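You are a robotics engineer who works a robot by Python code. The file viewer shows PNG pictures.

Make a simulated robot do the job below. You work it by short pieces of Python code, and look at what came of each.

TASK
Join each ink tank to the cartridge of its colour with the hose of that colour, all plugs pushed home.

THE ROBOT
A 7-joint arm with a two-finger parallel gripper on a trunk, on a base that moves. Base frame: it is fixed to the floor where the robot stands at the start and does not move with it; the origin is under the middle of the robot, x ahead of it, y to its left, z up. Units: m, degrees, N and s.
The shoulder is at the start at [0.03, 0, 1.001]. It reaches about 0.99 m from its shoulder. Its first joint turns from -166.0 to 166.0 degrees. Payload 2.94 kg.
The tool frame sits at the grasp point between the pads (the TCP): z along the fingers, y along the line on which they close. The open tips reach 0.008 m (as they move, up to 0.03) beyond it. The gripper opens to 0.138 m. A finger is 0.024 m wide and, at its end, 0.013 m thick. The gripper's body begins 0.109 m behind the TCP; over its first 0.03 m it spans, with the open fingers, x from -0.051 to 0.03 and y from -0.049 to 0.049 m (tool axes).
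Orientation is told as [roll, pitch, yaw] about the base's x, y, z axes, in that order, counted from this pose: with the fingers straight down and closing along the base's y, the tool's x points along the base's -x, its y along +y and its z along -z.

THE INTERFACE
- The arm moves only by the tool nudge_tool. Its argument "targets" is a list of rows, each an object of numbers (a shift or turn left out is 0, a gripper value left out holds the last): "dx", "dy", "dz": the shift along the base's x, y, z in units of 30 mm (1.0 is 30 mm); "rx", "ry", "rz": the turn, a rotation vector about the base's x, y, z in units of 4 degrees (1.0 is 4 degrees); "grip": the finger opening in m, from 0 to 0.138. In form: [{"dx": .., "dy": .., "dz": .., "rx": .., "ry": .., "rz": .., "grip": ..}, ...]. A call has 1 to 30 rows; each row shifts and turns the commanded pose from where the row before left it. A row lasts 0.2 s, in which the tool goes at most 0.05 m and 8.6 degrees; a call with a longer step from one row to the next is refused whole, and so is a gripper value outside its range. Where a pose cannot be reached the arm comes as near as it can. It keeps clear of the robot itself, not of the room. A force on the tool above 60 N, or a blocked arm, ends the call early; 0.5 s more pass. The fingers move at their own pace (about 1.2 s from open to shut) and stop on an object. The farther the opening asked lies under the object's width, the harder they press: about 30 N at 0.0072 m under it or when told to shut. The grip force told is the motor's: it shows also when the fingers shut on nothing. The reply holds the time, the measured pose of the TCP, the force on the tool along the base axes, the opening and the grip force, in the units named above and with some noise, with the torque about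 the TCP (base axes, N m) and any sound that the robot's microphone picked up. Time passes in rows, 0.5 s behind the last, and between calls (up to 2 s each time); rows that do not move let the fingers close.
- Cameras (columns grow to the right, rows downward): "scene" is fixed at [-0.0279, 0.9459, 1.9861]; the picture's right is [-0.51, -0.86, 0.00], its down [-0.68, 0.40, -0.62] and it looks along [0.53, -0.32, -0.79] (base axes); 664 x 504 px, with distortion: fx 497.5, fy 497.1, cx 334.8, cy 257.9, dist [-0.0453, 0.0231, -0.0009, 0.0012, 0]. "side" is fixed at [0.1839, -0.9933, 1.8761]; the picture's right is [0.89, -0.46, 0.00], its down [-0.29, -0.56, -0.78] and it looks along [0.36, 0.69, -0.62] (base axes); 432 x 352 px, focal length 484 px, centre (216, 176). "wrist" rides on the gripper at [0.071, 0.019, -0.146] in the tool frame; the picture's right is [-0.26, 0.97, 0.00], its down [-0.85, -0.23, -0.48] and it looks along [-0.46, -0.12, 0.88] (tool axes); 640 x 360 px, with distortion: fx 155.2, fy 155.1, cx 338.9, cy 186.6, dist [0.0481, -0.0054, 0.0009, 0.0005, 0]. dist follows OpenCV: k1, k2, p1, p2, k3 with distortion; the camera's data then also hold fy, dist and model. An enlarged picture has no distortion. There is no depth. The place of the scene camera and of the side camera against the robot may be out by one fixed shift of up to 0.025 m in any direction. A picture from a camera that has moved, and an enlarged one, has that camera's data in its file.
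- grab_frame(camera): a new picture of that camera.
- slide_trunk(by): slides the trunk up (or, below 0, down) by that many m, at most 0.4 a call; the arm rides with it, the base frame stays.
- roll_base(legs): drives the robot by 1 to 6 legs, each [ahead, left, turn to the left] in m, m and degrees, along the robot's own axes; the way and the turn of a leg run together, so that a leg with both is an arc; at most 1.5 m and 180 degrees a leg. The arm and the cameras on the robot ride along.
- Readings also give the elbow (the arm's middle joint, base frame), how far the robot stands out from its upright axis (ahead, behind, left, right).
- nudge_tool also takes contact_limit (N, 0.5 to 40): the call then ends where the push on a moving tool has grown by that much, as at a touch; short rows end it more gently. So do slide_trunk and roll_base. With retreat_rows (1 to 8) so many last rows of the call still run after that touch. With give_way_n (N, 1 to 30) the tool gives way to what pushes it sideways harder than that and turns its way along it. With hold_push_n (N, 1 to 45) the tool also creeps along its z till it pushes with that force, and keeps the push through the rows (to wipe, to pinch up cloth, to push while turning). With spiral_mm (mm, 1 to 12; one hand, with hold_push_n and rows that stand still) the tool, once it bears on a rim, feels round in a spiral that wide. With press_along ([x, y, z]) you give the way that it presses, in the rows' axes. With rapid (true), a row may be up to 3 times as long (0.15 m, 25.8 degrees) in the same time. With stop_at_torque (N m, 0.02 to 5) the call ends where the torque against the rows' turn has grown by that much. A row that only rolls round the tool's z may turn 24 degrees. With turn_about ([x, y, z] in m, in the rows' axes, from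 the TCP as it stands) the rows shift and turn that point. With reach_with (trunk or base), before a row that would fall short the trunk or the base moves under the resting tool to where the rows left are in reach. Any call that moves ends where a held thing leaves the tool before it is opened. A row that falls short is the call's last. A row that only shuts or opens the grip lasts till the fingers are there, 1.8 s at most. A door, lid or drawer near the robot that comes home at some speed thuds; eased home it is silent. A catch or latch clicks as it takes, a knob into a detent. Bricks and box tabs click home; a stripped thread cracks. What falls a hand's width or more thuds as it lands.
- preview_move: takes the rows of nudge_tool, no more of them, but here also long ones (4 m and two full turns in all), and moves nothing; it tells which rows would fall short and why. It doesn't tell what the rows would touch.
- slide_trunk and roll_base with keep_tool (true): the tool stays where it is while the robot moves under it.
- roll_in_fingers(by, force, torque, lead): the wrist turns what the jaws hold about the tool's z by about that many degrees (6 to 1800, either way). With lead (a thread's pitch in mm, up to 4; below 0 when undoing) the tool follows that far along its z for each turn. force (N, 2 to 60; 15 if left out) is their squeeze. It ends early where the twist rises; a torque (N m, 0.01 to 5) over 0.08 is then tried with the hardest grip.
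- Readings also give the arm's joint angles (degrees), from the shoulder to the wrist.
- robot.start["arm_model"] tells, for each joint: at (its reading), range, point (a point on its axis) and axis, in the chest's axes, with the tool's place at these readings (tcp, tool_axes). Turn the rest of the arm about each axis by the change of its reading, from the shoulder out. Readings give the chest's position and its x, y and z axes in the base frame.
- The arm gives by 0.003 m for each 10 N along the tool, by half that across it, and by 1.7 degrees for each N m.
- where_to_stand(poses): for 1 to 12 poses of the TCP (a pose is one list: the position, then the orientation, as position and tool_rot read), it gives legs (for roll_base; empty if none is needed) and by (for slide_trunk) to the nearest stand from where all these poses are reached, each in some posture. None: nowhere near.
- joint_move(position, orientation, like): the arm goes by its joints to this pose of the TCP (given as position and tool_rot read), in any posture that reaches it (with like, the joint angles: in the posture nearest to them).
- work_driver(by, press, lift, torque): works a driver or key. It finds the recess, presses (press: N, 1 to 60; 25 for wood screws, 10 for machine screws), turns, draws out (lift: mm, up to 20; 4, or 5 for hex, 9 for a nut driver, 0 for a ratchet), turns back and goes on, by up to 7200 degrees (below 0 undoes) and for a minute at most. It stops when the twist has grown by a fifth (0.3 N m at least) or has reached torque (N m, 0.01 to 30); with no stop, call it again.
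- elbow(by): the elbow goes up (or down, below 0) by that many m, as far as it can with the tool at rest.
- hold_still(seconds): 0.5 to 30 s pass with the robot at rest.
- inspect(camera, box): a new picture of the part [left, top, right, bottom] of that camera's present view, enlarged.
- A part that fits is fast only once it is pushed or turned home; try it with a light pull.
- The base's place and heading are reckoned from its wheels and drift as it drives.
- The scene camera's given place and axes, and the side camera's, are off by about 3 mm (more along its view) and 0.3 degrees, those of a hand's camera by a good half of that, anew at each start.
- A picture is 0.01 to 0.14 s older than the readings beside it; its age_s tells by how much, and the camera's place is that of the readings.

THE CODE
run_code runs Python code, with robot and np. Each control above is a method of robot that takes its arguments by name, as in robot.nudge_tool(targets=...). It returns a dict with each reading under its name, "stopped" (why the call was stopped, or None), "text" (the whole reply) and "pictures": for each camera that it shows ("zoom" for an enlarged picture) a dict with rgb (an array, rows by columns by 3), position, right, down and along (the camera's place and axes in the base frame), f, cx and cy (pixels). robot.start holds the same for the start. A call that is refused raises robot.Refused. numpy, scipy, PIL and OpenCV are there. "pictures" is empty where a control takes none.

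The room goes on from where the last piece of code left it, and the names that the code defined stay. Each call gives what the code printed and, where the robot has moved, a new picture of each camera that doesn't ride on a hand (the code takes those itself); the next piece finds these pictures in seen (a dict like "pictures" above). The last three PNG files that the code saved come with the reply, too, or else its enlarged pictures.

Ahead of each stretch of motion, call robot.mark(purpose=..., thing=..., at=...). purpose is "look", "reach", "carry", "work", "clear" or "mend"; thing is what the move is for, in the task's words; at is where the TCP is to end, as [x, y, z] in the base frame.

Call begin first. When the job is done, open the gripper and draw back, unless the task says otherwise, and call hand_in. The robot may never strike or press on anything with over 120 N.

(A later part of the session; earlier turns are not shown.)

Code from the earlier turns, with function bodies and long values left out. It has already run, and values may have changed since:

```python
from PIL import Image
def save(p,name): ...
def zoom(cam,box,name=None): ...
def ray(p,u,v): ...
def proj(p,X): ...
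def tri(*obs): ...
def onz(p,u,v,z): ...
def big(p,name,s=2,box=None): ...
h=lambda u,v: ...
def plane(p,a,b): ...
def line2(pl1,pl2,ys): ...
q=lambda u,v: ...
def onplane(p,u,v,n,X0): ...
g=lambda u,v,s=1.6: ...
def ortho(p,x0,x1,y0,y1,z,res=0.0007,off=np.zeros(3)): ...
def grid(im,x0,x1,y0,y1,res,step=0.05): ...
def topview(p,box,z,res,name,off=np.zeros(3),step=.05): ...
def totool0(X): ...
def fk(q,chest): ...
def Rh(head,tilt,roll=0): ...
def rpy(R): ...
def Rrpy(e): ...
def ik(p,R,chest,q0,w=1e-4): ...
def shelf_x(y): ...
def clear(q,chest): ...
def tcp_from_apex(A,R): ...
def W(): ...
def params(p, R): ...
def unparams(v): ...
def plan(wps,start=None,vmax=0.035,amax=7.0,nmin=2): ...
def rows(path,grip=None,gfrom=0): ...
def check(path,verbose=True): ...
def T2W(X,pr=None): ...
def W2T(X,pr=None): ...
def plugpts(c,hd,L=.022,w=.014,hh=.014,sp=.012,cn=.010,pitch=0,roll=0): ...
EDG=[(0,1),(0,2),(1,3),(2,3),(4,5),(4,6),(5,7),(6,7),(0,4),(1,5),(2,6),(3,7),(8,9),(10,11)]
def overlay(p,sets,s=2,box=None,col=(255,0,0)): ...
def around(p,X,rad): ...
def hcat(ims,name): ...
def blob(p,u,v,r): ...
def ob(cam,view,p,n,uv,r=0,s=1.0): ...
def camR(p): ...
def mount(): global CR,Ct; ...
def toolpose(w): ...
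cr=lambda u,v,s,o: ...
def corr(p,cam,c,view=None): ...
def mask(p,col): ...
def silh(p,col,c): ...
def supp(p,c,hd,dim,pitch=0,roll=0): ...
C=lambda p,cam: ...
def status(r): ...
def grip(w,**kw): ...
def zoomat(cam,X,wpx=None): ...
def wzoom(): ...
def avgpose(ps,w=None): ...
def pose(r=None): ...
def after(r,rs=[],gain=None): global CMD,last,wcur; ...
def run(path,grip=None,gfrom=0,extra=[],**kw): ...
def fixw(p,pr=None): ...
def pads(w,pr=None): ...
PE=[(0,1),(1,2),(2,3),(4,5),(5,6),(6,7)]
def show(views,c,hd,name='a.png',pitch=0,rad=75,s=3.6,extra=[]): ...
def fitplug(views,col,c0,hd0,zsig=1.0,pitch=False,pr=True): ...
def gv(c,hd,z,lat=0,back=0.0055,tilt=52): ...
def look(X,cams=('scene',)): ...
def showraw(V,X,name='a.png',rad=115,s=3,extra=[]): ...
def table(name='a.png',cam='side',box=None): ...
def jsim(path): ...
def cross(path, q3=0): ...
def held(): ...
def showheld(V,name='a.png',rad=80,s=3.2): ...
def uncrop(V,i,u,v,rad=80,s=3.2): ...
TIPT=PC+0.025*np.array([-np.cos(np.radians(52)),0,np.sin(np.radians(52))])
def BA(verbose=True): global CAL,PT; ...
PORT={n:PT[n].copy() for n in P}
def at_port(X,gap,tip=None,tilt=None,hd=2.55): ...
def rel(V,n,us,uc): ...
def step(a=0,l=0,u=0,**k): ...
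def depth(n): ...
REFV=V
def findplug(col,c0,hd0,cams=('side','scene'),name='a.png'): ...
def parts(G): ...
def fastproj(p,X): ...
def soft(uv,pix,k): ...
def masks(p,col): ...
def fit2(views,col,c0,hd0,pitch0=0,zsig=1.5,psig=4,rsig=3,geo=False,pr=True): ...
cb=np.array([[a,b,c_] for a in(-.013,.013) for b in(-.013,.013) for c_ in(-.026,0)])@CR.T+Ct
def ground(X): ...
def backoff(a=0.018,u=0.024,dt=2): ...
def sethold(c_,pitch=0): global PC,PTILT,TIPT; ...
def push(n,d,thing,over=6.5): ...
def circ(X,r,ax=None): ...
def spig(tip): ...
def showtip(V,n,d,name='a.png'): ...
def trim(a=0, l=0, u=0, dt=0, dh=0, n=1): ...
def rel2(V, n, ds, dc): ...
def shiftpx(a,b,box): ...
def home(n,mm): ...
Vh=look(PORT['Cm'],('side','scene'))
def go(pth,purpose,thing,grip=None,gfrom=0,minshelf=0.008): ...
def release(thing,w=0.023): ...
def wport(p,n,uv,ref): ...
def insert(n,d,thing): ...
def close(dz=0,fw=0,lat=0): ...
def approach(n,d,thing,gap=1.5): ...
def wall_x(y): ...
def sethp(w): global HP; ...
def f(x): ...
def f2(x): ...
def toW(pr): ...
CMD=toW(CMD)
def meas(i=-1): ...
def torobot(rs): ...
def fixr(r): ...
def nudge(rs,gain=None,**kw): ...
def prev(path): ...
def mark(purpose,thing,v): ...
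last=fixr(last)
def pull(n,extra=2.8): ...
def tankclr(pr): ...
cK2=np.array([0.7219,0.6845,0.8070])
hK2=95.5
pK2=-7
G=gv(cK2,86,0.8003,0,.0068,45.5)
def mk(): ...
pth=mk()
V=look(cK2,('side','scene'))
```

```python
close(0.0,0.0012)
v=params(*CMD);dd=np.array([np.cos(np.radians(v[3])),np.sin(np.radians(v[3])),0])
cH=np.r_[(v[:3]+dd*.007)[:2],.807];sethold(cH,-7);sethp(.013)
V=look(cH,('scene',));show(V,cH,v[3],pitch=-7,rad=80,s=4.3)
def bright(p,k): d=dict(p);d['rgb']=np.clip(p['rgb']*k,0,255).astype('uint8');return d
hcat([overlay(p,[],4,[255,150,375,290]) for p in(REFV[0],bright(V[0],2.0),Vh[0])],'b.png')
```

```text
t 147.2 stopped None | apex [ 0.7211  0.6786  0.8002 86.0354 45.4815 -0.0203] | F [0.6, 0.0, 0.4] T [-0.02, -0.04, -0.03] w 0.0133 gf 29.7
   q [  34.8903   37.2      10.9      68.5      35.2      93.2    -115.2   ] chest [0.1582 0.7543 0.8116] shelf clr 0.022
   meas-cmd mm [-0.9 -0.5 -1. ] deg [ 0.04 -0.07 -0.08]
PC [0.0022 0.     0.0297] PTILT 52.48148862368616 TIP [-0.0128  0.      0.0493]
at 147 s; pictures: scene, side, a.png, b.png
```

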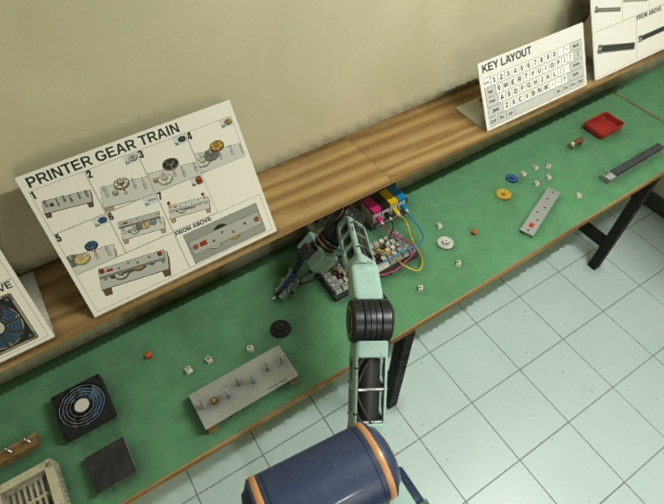

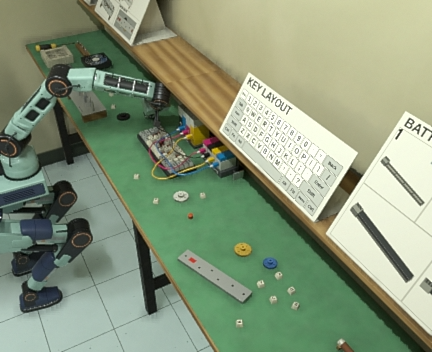

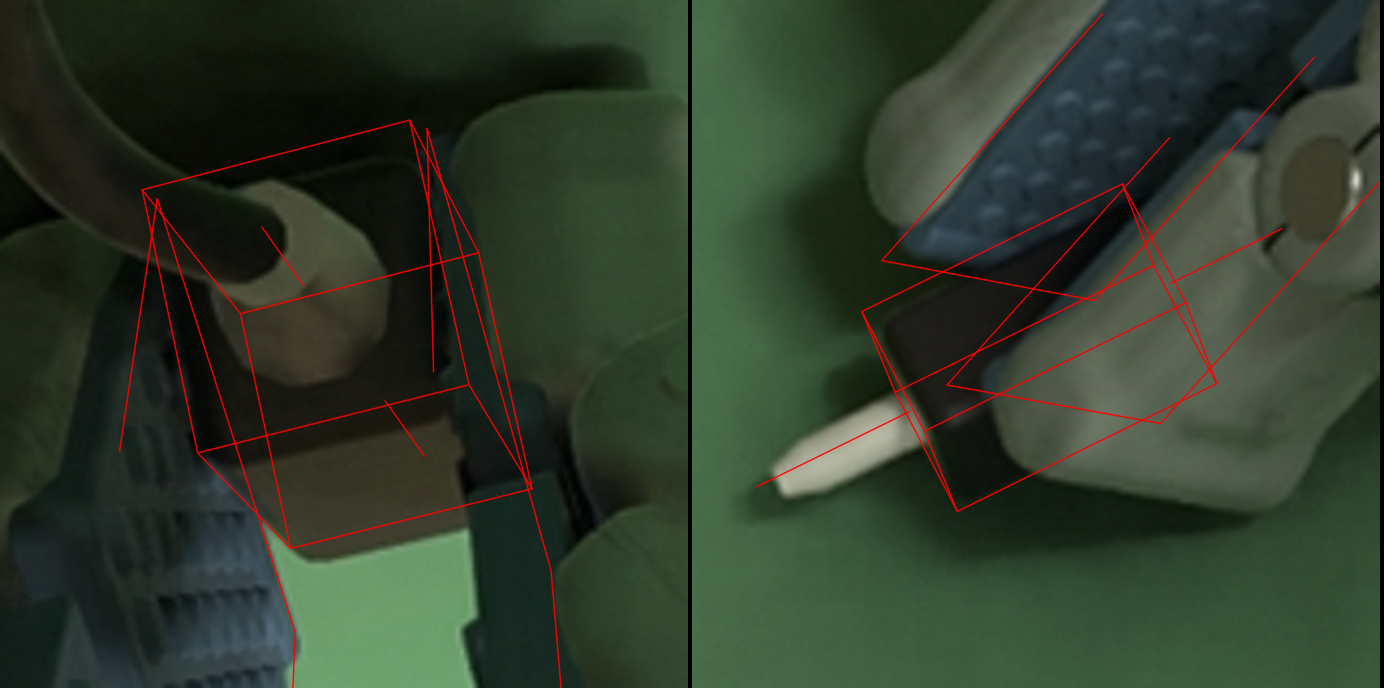

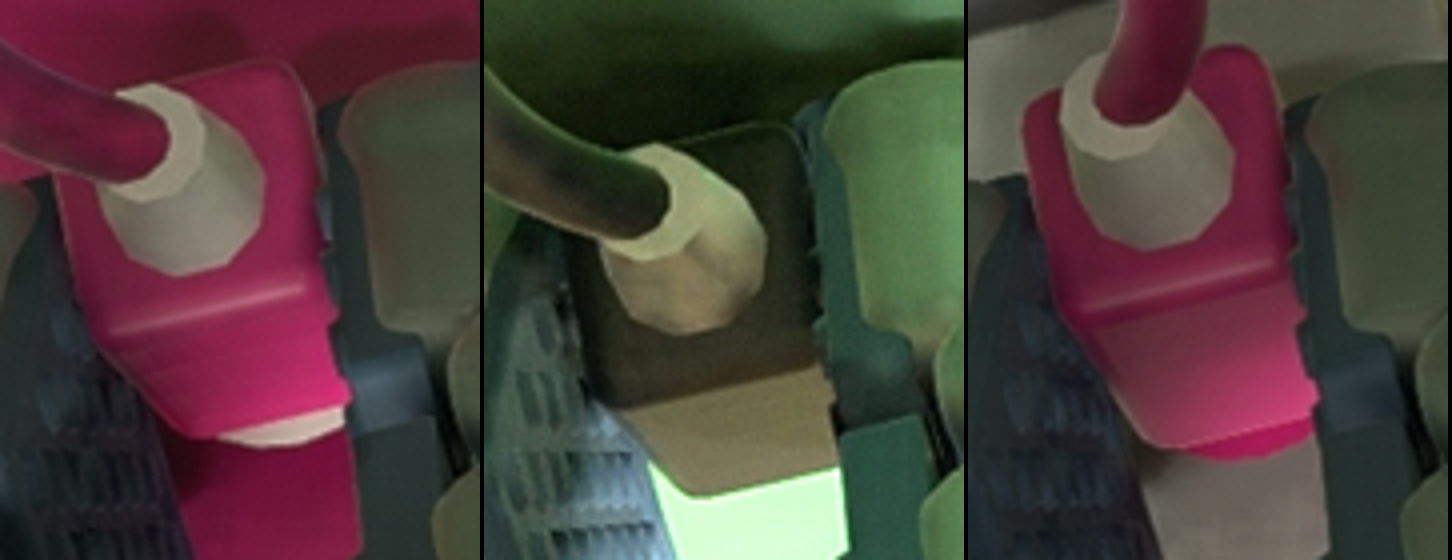

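```python
import inspect as _i
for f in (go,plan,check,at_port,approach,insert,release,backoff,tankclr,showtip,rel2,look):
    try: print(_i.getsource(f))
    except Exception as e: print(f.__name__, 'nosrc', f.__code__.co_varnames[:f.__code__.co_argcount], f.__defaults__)
print(params(*CMD))
XP=PORT['Tk']+np.array([0,0,0])
pth=plan([[0.721,0.675,0.825,80,53],[0.725,0.645,0.868,55,56],[0.738,0.56,0.888,20,54],at_port(XP+[0,0,.008],0.015),at_port(XP,0.006)],vmax=.03,amax=6.5)
print(len(pth)); print(check(pth)); print([round(tankclr(p),3) for p in pth])
print(np.round(pth,3))
```

```text
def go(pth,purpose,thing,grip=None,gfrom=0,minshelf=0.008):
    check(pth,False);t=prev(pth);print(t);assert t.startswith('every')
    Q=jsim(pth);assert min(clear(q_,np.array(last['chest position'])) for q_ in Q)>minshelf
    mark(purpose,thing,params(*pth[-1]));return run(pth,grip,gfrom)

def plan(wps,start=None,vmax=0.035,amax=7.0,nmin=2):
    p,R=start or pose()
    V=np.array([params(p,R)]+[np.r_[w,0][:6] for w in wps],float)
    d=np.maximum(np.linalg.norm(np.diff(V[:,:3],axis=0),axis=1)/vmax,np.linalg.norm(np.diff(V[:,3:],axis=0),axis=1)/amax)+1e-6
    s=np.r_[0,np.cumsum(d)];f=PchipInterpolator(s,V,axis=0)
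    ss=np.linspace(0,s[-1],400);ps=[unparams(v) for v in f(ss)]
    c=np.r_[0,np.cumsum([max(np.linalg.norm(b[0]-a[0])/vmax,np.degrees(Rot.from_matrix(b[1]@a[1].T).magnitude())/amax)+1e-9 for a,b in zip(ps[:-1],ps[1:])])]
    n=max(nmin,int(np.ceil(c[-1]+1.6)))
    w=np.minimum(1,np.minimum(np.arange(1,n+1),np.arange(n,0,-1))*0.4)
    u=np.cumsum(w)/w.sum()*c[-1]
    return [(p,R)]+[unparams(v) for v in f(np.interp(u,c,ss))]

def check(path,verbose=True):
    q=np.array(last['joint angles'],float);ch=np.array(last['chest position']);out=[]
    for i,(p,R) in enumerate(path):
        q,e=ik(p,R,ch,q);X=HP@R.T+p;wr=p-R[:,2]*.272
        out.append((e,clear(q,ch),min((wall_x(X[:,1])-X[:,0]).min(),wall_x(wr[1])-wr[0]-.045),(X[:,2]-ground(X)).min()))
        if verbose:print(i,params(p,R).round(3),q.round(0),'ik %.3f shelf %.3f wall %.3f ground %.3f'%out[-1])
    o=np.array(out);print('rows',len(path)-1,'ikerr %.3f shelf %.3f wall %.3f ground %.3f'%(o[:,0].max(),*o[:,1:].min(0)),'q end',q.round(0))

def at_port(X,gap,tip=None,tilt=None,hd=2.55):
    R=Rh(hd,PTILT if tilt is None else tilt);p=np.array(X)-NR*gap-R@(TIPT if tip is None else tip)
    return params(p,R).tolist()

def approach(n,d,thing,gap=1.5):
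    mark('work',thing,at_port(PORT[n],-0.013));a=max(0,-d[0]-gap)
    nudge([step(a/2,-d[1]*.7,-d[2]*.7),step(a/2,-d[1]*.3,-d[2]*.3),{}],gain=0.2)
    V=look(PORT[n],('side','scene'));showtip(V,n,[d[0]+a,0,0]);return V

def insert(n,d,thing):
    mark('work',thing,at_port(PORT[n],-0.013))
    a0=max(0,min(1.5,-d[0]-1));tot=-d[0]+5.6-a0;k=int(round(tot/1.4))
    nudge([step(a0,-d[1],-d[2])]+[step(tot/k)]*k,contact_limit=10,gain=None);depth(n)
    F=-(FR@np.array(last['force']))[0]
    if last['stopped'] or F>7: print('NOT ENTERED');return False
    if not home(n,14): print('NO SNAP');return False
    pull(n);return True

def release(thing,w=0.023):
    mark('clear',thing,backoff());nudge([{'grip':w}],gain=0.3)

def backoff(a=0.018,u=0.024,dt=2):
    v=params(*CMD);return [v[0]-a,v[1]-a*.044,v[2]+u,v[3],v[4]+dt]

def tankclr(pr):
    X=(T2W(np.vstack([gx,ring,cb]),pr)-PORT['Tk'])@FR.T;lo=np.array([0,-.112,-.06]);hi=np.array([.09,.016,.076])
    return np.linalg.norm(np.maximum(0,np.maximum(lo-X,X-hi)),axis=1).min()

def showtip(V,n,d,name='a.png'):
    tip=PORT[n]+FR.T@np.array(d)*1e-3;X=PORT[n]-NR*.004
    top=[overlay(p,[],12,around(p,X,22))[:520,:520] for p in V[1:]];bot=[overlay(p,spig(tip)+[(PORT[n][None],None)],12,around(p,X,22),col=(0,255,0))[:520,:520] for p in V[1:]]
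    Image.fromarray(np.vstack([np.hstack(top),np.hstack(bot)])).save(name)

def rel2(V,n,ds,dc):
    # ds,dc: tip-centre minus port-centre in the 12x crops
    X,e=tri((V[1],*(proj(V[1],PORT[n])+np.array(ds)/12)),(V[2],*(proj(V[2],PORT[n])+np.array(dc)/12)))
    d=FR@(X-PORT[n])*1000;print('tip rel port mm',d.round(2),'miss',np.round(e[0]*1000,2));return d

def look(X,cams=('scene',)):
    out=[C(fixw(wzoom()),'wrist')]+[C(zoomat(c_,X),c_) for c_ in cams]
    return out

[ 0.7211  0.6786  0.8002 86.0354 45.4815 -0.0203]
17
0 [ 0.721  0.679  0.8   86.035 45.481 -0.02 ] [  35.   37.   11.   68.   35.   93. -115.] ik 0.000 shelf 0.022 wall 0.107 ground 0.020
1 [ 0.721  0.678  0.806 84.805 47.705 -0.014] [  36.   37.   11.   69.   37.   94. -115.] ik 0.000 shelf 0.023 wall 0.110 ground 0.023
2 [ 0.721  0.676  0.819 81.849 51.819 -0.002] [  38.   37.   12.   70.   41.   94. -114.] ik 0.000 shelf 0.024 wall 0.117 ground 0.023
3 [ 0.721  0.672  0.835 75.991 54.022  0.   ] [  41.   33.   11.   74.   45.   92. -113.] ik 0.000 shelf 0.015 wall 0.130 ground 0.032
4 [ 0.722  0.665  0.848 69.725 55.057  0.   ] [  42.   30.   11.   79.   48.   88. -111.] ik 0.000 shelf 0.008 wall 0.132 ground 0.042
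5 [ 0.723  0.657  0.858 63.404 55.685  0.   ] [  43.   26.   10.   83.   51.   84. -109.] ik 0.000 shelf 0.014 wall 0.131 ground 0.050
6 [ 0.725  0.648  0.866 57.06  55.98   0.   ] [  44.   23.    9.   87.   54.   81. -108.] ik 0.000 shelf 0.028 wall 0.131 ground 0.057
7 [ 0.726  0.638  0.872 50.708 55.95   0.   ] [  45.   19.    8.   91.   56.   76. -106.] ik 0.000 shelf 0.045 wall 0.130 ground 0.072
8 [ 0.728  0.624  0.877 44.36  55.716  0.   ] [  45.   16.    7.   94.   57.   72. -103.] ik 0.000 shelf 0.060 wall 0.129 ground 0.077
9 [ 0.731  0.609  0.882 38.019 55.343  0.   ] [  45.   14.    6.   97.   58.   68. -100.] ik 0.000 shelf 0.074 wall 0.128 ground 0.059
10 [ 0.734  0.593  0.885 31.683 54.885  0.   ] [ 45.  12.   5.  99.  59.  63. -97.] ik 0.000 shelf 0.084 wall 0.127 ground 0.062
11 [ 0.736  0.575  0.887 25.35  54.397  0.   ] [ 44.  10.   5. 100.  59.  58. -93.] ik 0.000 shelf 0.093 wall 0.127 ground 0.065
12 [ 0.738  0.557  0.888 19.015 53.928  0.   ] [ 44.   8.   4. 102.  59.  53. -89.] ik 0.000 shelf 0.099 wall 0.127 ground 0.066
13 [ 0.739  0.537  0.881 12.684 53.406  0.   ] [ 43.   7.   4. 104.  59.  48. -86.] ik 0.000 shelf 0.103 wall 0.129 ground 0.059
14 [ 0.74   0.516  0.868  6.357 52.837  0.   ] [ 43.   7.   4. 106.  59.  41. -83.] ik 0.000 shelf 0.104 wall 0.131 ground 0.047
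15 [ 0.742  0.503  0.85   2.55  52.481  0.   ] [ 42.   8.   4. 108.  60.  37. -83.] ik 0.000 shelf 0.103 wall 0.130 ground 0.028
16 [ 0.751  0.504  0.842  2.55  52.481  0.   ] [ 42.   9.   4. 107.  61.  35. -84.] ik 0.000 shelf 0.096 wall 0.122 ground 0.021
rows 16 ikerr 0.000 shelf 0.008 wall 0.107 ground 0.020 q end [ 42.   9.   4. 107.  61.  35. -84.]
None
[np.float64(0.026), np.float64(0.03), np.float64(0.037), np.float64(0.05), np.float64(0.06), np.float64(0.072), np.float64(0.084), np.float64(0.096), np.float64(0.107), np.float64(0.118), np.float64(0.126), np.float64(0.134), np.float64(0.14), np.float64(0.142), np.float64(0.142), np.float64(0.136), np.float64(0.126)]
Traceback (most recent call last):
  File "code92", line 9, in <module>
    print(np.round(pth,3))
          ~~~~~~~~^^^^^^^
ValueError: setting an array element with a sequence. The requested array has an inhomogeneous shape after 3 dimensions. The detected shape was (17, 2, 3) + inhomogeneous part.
at 147 s; pictures: none, as the robot has not moved
```

```python
for W in ([[0.719,0.674,0.822,76,50],[0.722,0.645,0.862,50,55]],[[0.718,0.674,0.822,75,50],[0.720,0.645,0.865,48,54]],[[0.716,0.674,0.825,76,49],[0.720,0.645,0.865,50,53]]):
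    pth=plan(W+[[0.738,0.56,0.888,18,54],at_port(XP+[0,0,.008],0.015),at_port(XP,0.006)],vmax=.03,amax=6.5)
    check(pth,False); print([round(float(tankclr(p)),3) for p in pth[:6]])
```

```text
rows 16 ikerr 0.000 shelf 0.011 wall 0.107 ground 0.020 q end [ 42.   9.   4. 107.  61.  35. -84.]
[0.026, 0.033, 0.045, 0.058, 0.068, 0.077]
rows 16 ikerr 0.000 shelf 0.010 wall 0.107 ground 0.020 q end [ 41.   9.   4. 107.  61.  35. -84.]
[0.026, 0.033, 0.046, 0.059, 0.07, 0.08]
rows 16 ikerr 0.000 shelf 0.003 wall 0.107 ground 0.020 q end [ 41.   9.   3. 107.  61.  36. -84.]
[0.026, 0.034, 0.048, 0.061, 0.071, 0.081]
at 147 s; pictures: none, as the robot has not moved
```

```python
for W in ([[0.720,0.674,0.823,77,53],[0.723,0.645,0.863,51,56]],[[0.719,0.674,0.823,76,54],[0.722,0.645,0.864,50,57]]):
    pth=plan(W+[[0.738,0.56,0.888,18,54],at_port(XP+[0,0,.008],0.015),at_port(XP,0.006)],vmax=.03,amax=6.5)
    check(pth,False); print([round(float(tankclr(p)),3) for p in pth[:6]])
    print(np.round([T2W(TIPT,p)[0] for p in pth],3).tolist())
```

```text
rows 16 ikerr 0.000 shelf 0.017 wall 0.107 ground 0.020 q end [ 42.   9.   4. 107.  61.  35. -84.]
[0.026, 0.031, 0.04, 0.053, 0.064, 0.074]
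[[0.723, 0.71, 0.804], [0.724, 0.709, 0.81], [0.725, 0.707, 0.821], [0.728, 0.702, 0.835], [0.731, 0.696, 0.847], [0.735, 0.688, 0.857], [0.739, 0.678, 0.866], [0.743, 0.667, 0.873], [0.747, 0.653, 0.88], [0.752, 0.635, 0.886], [0.758, 0.615, 0.891], [0.763, 0.594, 0.895], [0.767, 0.572, 0.896], [0.769, 0.547, 0.891], [0.77, 0.52, 0.876], [0.773, 0.505, 0.857], [0.781, 0.505, 0.85]]
rows 16 ikerr 0.000 shelf 0.022 wall 0.107 ground 0.019 q end [ 42.   9.   5. 107.  61.  35. -84.]
[0.026, 0.031, 0.041, 0.054, 0.065, 0.075]
[[0.723, 0.71, 0.804], [0.724, 0.709, 0.809], [0.724, 0.707, 0.82], [0.727, 0.703, 0.833], [0.73, 0.697, 0.845], [0.734, 0.689, 0.856], [0.737, 0.68, 0.866], [0.741, 0.669, 0.874], [0.746, 0.655, 0.88], [0.751, 0.637, 0.886], [0.757, 0.617, 0.892], [0.763, 0.595, 0.895], [0.767, 0.572, 0.896], [0.769, 0.547, 0.891], [0.77, 0.52, 0.876], [0.773, 0.505, 0.857], [0.781, 0.505, 0.85]]
at 147 s; pictures: none, as the robot has not moved
```

```python
pth=plan([[0.7195,0.674,0.823,76.5,53.5],[0.7225,0.645,0.864,50,56.5],[0.738,0.56,0.888,18,54],at_port(XP+[0,0,.008],0.015),at_port(XP,0.006)],vmax=.03,amax=6.5)
thing='black hose, plug to the black tank'
r=go(pth,'carry',thing)
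print(last['text'])
V=look(PORT['Tk'],('side','scene')); showtip(V,'Tk',[-5,0,0])
Image.fromarray(V[0]['rgb']).save('b.png')
depth('Tk')
```

```text
rows 16 ikerr 0.000 shelf 0.019 wall 0.107 ground 0.020 q end [ 42.   9.   4. 107.  61.  35. -84.]
every row is in reach
Traceback (most recent call last):
  File "code53", line 4, in go
    mark(purpose,thing,params(*pth[-1]));return run(pth,grip,gfrom)
                                                ~~~^^^^^^^^^^^^^^^^
  File "code22", line 23, in run
    r=nudge(rs[k:k+30],**kw)
  File "code79", line 22, in nudge
    r=fixr(robot.nudge_tool(targets=torobot(rs),**kw));after(r,rs,gain);return r
                                                       ~~~~~^^^^^^^^^^^
  File "code22", line 11, in after
    last=r;wcur=W();PAIRS.append((pose(r),wcur));p,R=CMD
                ~^^
TypeError: 'list' object is not callable
at 151 s; pictures: scene, side
```

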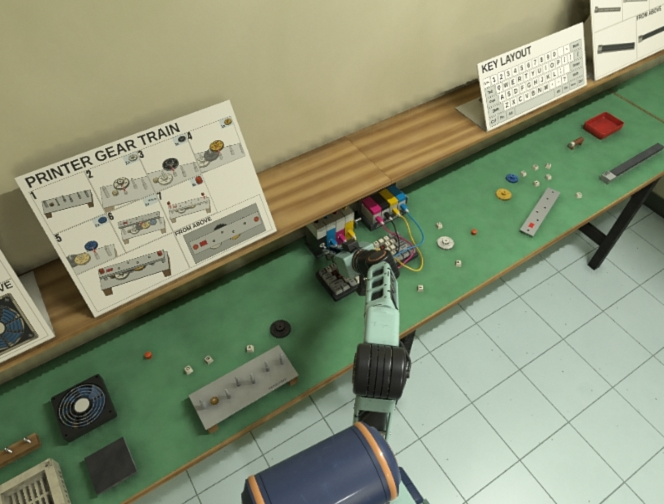

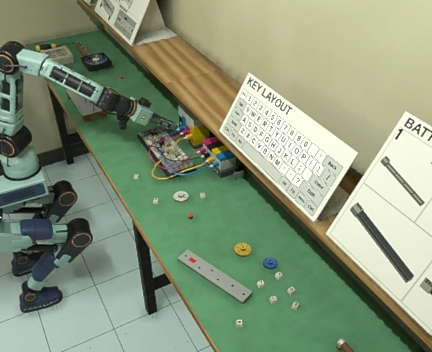

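```python
def W():
    return robot.grab_frame(camera='wrist')['pictures']['wrist']
after(last,rows(pth,None,0))
print(params(*CMD).round(4), params(*pth[-1]).round(4))
V=look(PORT['Tk'],('side','scene')); showtip(V,'Tk',[-5,0,0])
Image.fromarray(V[0]['rgb']).save('b.png')
depth('Tk')
```

```text
t 150.8 stopped None | apex [ 0.7507  0.5038  0.842   2.5758 52.4642 -0.0299] | F [-0.3, -0.3, -0.4] T [0.01, 0.0, 0.0] w 0.0133 gf 29.7
   q [ 42.0903   9.5      4.4    107.1     61.      35.3    -84.    ] chest [0.1582 0.7543 0.8116] shelf clr 0.096
   meas-cmd mm [ 0.2 -0.5 -0. ] deg [ 0.13 -0.09 -0.15]
[ 0.7507  0.5038  0.842   2.5758 52.4642 -0.0299] [ 0.7506  0.5039  0.842   2.55   52.4815  0.    ]
   tip meas [-5.8 -0.4 -0.1] cmd [-6.  -0.1 -0. ] F(port axes) [-0.3 -0.3 -0.4]
at 151 s; pictures: a.png, b.png
```

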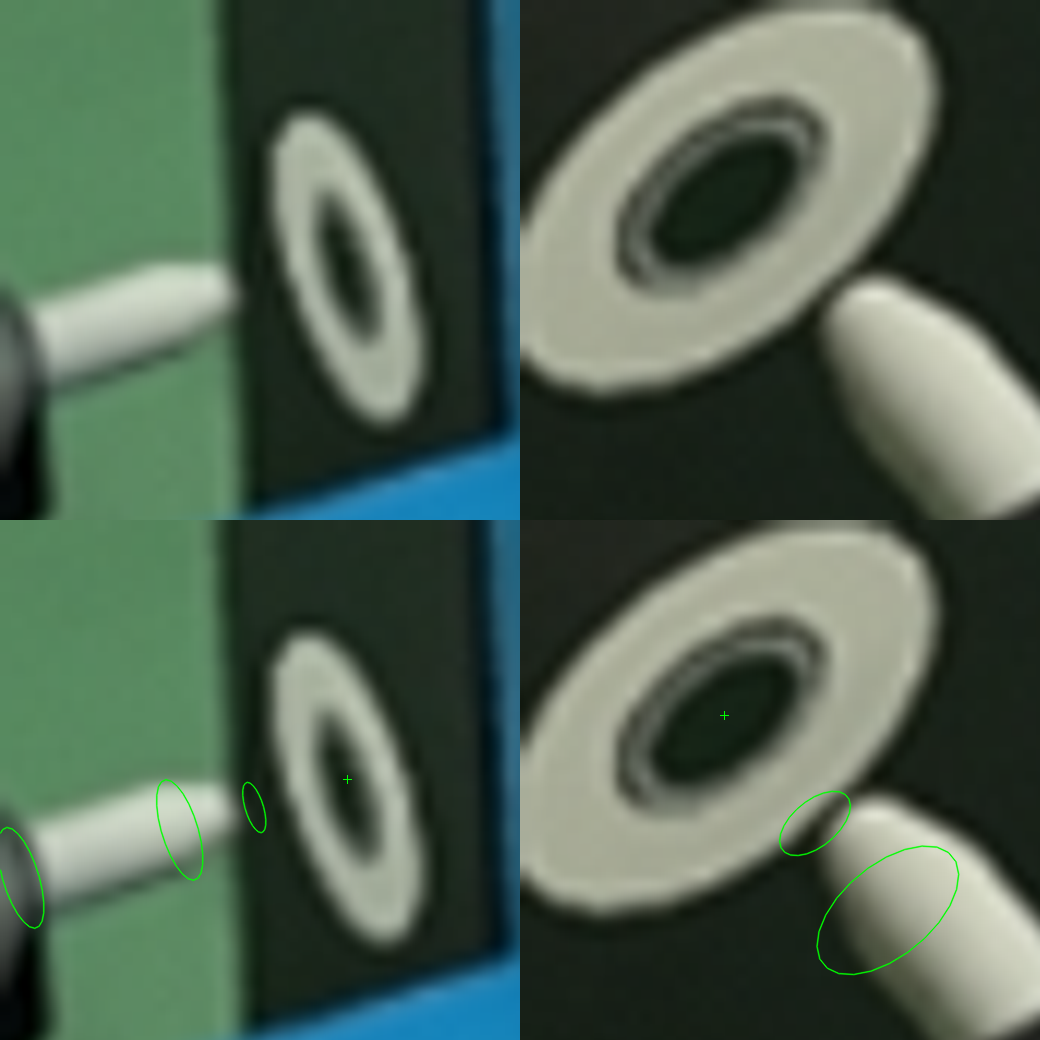

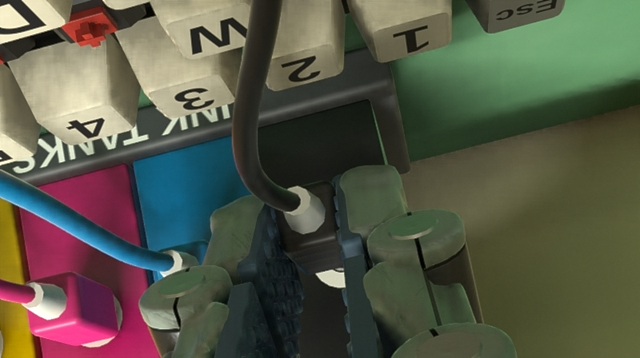

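```python
d=rel2(V,'Tk',(-120,23),(136,112)); showtip(V,'Tk',d)
```

```text
tip rel port mm [-6.66 -0.56  1.13] miss 0.0
at 151 s; pictures: a.png
```

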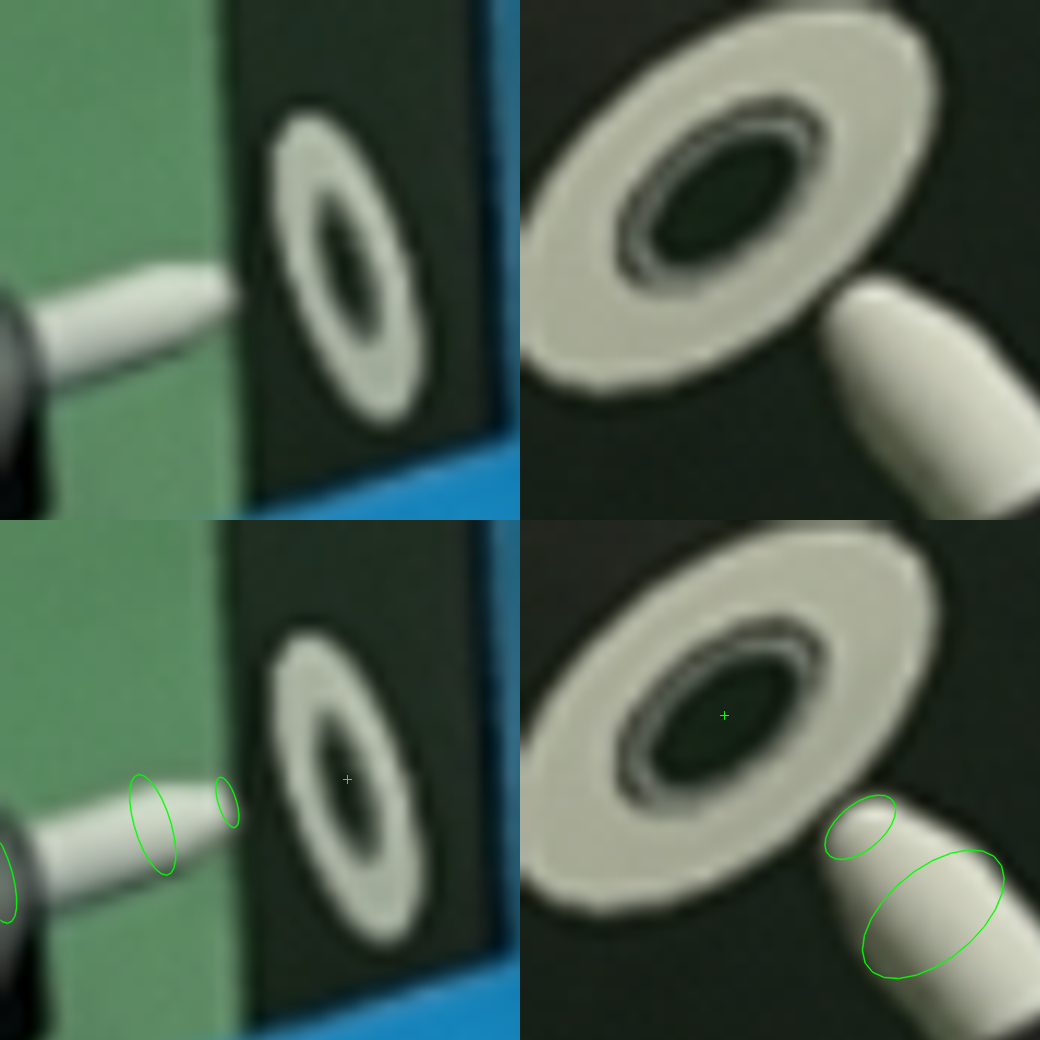

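```python
V=approach('Tk',d*np.array([1,.9,.95]),thing,gap=1.2)
```

```text
t 151.5 stopped None | apex [ 0.7561  0.5045  0.8407  2.6011 52.4535 -0.0566] | F [0.6, 0.1, 0.2] T [0.02, 0.04, -0.03] w 0.0133 gf 30.1
   q [ 41.7903  10.1      4.6    106.7     61.      34.9    -83.9   ] chest [0.1583 0.7543 0.8116] shelf clr 0.092
   meas-cmd mm [-0.   0.  -1.2] deg [ 0.13 -0.05 -0.13]
at 152 s; pictures: scene, side, a.png
```

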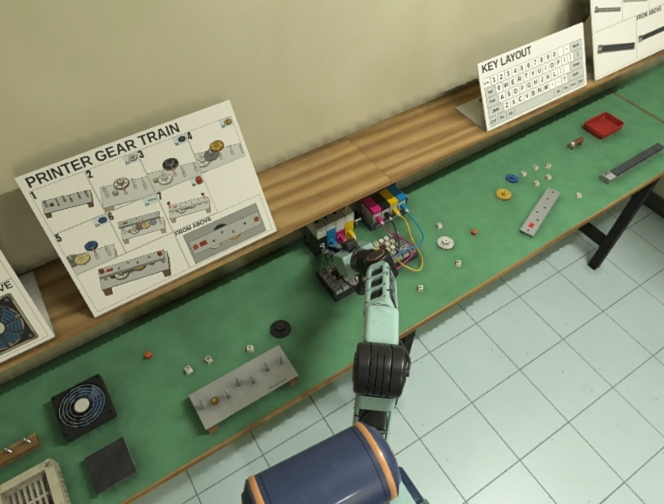

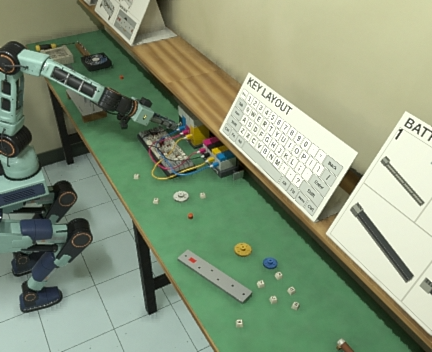

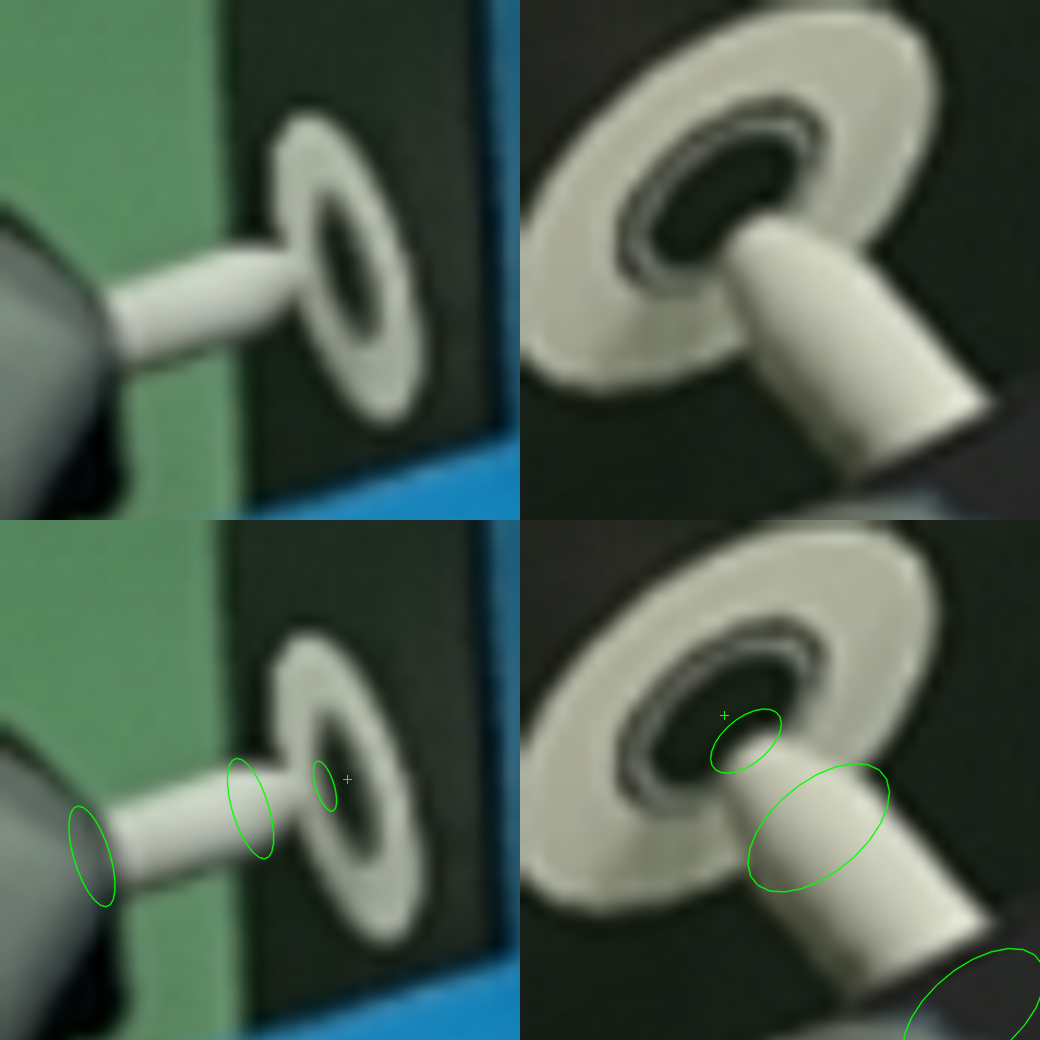

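```python
d=rel2(V,'Tk',(-43,5),(35,51)); showtip(V,'Tk',d)
```

```text
tip rel port mm [-2.25  0.26  0.21] miss 0.1
at 152 s; pictures: a.png
```

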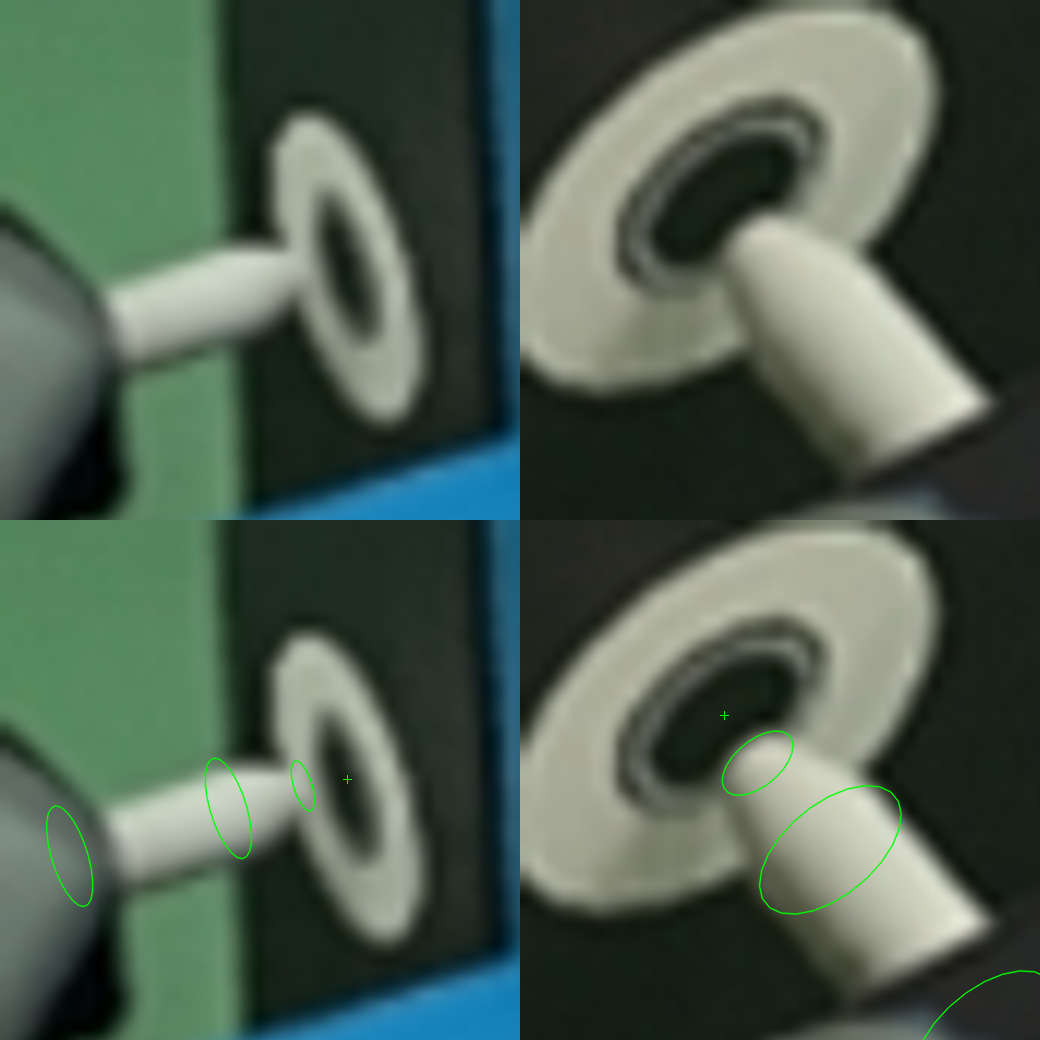

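```python
ok=insert('Tk',d*np.array([1,.7,.5]),thing);print(ok)
print(last['text'])
```

```text
t 153.0 stopped None | apex [ 0.7639  0.5047  0.8406  2.6011 52.4535 -0.0566] | F [-3.0, 1.2, 1.9] T [0.06, -0.02, 0.09] w 0.0133 gf 30.2
   q [ 41.3903  10.9      4.7    105.7     60.7     34.7    -83.4   ] chest [0.1579 0.7544 0.8117] shelf clr 0.087
   meas-cmd mm [-2.7 -0.5 -0.4] deg [ 0.18  0.06 -0.07]
   tip meas [ 4.6  0.  -1.8] cmd [ 7.3  0.3 -1.4] F(port axes) [-2.9  1.3  1.9]
t 154.9 stopped None | apex [ 0.7779  0.5053  0.8406  2.6011 52.4535 -0.0566] | F [-16.4, 3.4, 2.5] T [0.0, 0.3, 0.14] w 0.0133 gf 30.0
   q [ 40.2903  12.       4.4    103.8     58.5     34.6    -80.4   ] chest [0.1562 0.755  0.8107] shelf clr 0.078
   >> heard: snap
   meas-cmd mm [-8.9 -1.1 -0.3] deg [ 0.19 -0.45  0.19]
   tip meas [12.4 -0.3 -2. ] cmd [21.3  0.3 -1.4] F(port axes) [-16.2   4.1   2.5]
t 156.0 stopped None | apex [ 0.7686  0.5049  0.8406  2.6011 52.4535 -0.0566] | F [2.7, 1.2, -0.7] T [-0.01, 0.07, -0.02] w 0.0133 gf 30.1
   q [ 40.7903  11.6      4.8    104.7     60.5     34.3    -82.4   ] chest [0.1578 0.7543 0.8116] shelf clr 0.080
   >> mean force: [2.61, 0.47, -0.88]
   meas-cmd mm [ 0.5 -1.1 -0.5] deg [0.07 0.18 0.22]
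   tip meas [12.4 -0.8 -1.9] cmd [12.   0.3 -1.4] F(port axes) [ 2.6  0.4 -0.9]
True
t: 156.0
position: [0.7487, 0.4908, 0.868]
tool_rot: [0.2, -52.6, 2.0]
force: [2.7, 1.2, -0.7]
mean force: [2.61, 0.47, -0.88]
torque: [-0.01, 0.07, -0.02]
width: 0.0133
grip_force: 30.1
joint angles: [40.0, 11.6, 4.8, 104.7, 60.5, 34.3, -82.4]
elbow: [0.2662, 0.6789, 1.1592]
joints allow a turn about the tool's z of: [260.0, -90.0]
trunk travel left (down, up): [-0.032, 0.422]
robot x, y, heading: [0.1547, 0.7468, -1.3]
stands out: [0.629, 0.283, 0.283, 0.301]
chest position: [0.1562, 0.7475, 0.8116]
chest axes: [[0.9997, -0.0253, -0.0004], [0.0253, 0.9997, 0.0], [0.0004, 0.0, 1.0]]
at 156 s; pictures: scene, side
```

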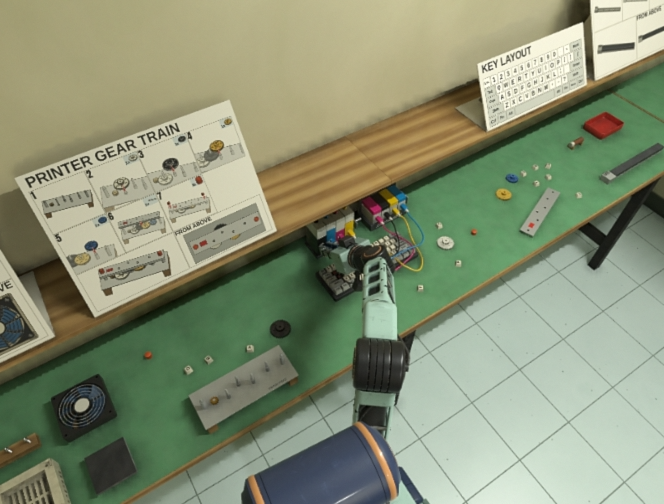

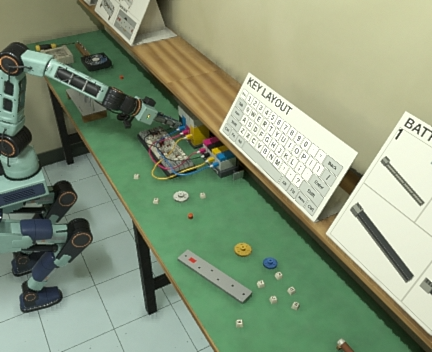

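```python
pb=plan([backoff(),[0.655,0.515,0.955,2.5,52]])
check(pb);print(prev(pb))
Image.fromarray(W()['rgb']).save('b.png')
Image.fromarray(robot.inspect(camera='side',box=[130,100,220,173])['pictures']['zoom']['rgb']).resize((864,704),Image.LANCZOS).save('a.png')
```

```text
0 [ 0.769  0.505  0.841  2.601 52.453 -0.057] [ 41.  12.   5. 105.  60.  34. -82.] ik 0.000 shelf 0.080 wall 0.104 ground 0.019
1 [ 0.762  0.504  0.85   2.601 53.504 -0.027] [ 42.  10.   5. 105.  61.  35. -83.] ik 0.000 shelf 0.089 wall 0.111 ground 0.028
2 [ 0.747  0.504  0.869  2.601 54.453  0.   ] [ 43.   7.   4. 107.  62.  37. -83.] ik 0.000 shelf 0.104 wall 0.126 ground 0.047
3 [ 0.727  0.505  0.891  2.592 54.403  0.   ] [ 44.   4.   3. 107.  59.  41. -80.] ik 0.000 shelf 0.124 wall 0.146 ground 0.069
4 [ 0.706  0.507  0.913  2.573 54.141  0.   ] [ 44.   0.   2. 107.  56.  44. -77.] ik 0.000 shelf 0.144 wall 0.167 ground 0.090
5 [ 0.683  0.51   0.933  2.545 53.499  0.   ] [ 45.  -3.   1. 107.  53.  48. -74.] ik 0.000 shelf 0.164 wall 0.189 ground 0.110
6 [ 0.665  0.513  0.948  2.516 52.602  0.   ] [ 46.  -5.   0. 106.  50.  51. -71.] ik 0.000 shelf 0.179 wall 0.207 ground 0.124
7 [ 0.655  0.515  0.955  2.5   52.     0.   ] [ 47.  -6.   0. 106.  49.  52. -70.] ik 0.000 shelf 0.187 wall 0.217 ground 0.131
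rows 7 ikerr 0.000 shelf 0.080 wall 0.104 ground 0.019 q end [ 47.  -6.   0. 106.  49.  52. -70.]
every row is in reach
at 156 s; pictures: scene, side, b.png, a.png
```

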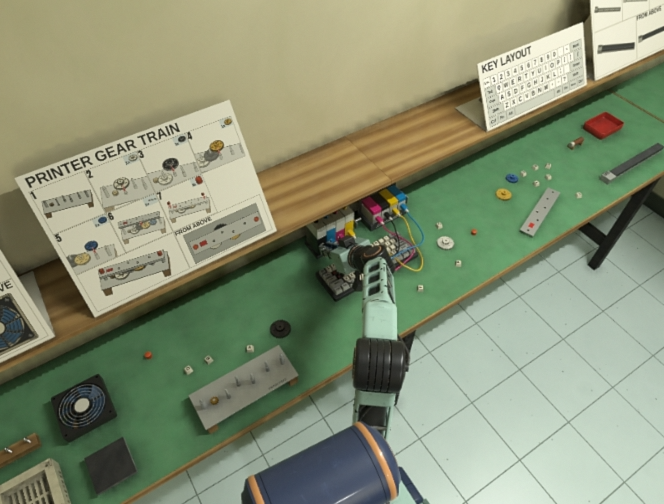

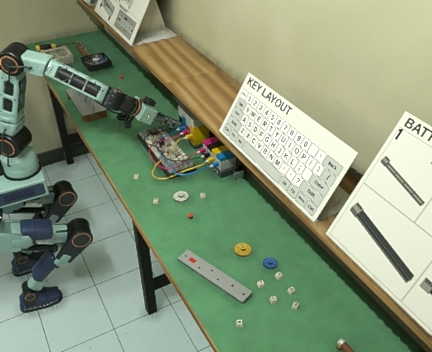

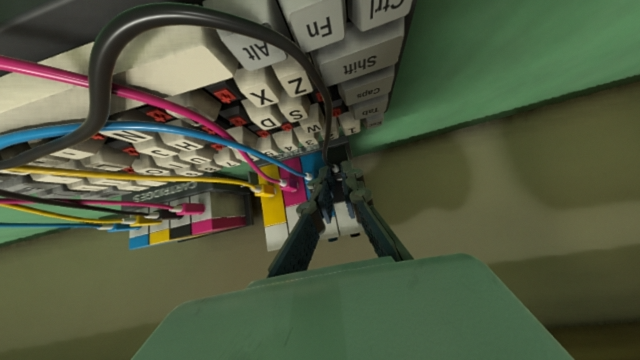

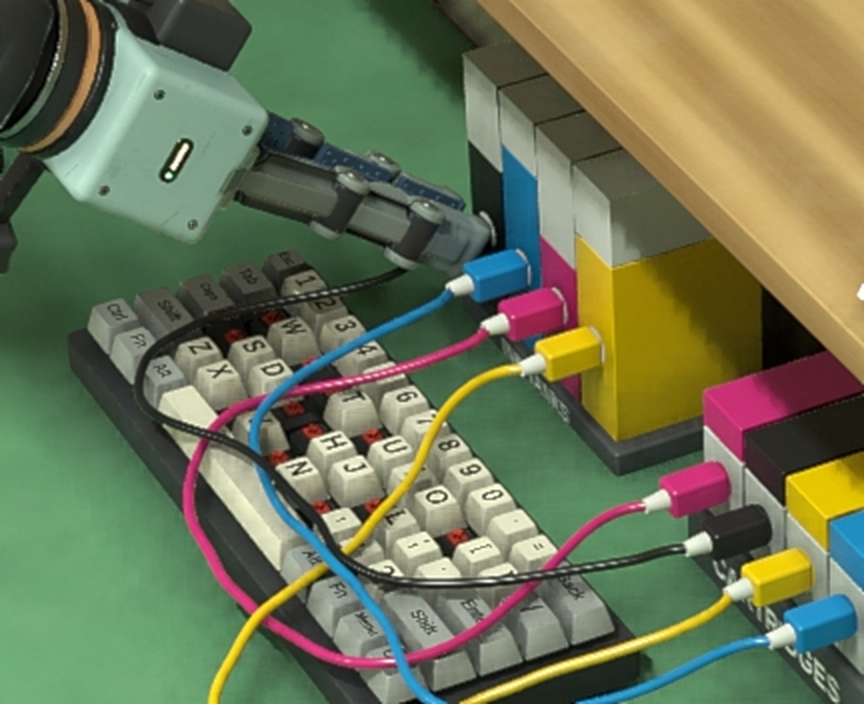

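```python
release(thing,0.0195)
pb=plan([backoff(),[0.645,0.515,0.965,2.5,52]])
r=go(pb,'clear',thing,0.07,3)
print(last['text'])
Image.fromarray(robot.inspect(camera='side',box=[130,105,250,203])['pictures']['zoom']['rgb']).resize((1080,880),Image.LANCZOS).save('a.png')
a=zoomat('scene',(PORT['Tk']+PORT['Ty'])/2,70);b=zoomat('scene',(PORT['Ck']+PORT['Cy'])/2,70)
Image.fromarray(np.hstack([a['rgb'],b['rgb']])).save('b.png')
a=zoomat('side',(PORT['Tk']+PORT['Ty'])/2,40);b=zoomat('side',(PORT['Ck']+PORT['Cy'])/2,40)
Image.fromarray(np.hstack([a['rgb'],b['rgb']])).resize((1728,704),Image.LANCZOS).save('c.png')
```

```text
t 156.6 stopped None | apex [ 0.7684  0.5048  0.8405  2.6387 52.5336  0.0058] | F [0.1, 0.4, 0.1] T [0.03, -0.01, -0.02] w 0.019 gf 0.0
   q [ 40.9903  11.5      4.8    104.8     60.6     34.4    -82.6   ] chest [0.1575 0.7543 0.8116] shelf clr 0.082
   >> mean force: [1.39, 0.19, -0.59]
   meas-cmd mm [-0.8 -0.5 -0.2] deg [0.13 0.27 0.21]
rows 7 ikerr 0.000 shelf 0.080 wall 0.104 ground 0.019 q end [ 47.  -8.  -0. 105.  48.  54. -69.]
every row is in reach
t 159.7 stopped None | apex [ 0.645   0.515   0.9649  2.4645 51.9845  0.0206] | F [-0.1, 0.1, 0.7] T [0.0, 0.03, 0.0] w 0.0691 gf 0.1
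   q [  0.5903 -10.6    -40.3    105.5     37.5     48.7    -61.7   ] chest [0.1576 0.7543 0.812 ] shelf clr 0.198
   meas-cmd mm [-0.1 -0.  -0.4] deg [-0.18 -0.08  0.1 ]
t: 159.7
position: [0.6255, 0.5041, 0.9925]
tool_rot: [0.1, -51.9, 1.8]
force: [-0.1, 0.1, 0.7]
torque: [0.0, 0.03, 0.0]
width: 0.0691
grip_force: 0.1
joint angles: [-0.3, -10.6, -40.3, 105.5, 37.5, 48.7, -61.7]
elbow: [0.1463, 0.7253, 1.1697]
joints allow a turn about the tool's z of: [0.0, -190.0]
trunk travel left (down, up): [-0.032, 0.422]
robot x, y, heading: [0.1546, 0.7468, -1.4]
stands out: [0.508, 0.283, 0.283, 0.298]
chest position: [0.156, 0.7475, 0.812]
chest axes: [[0.9997, -0.0254, -0.0001], [0.0254, 0.9997, 0.0], [0.0001, 0.0, 1.0]]
at 160 s; pictures: scene, side, a.png, b.png, c.png
```

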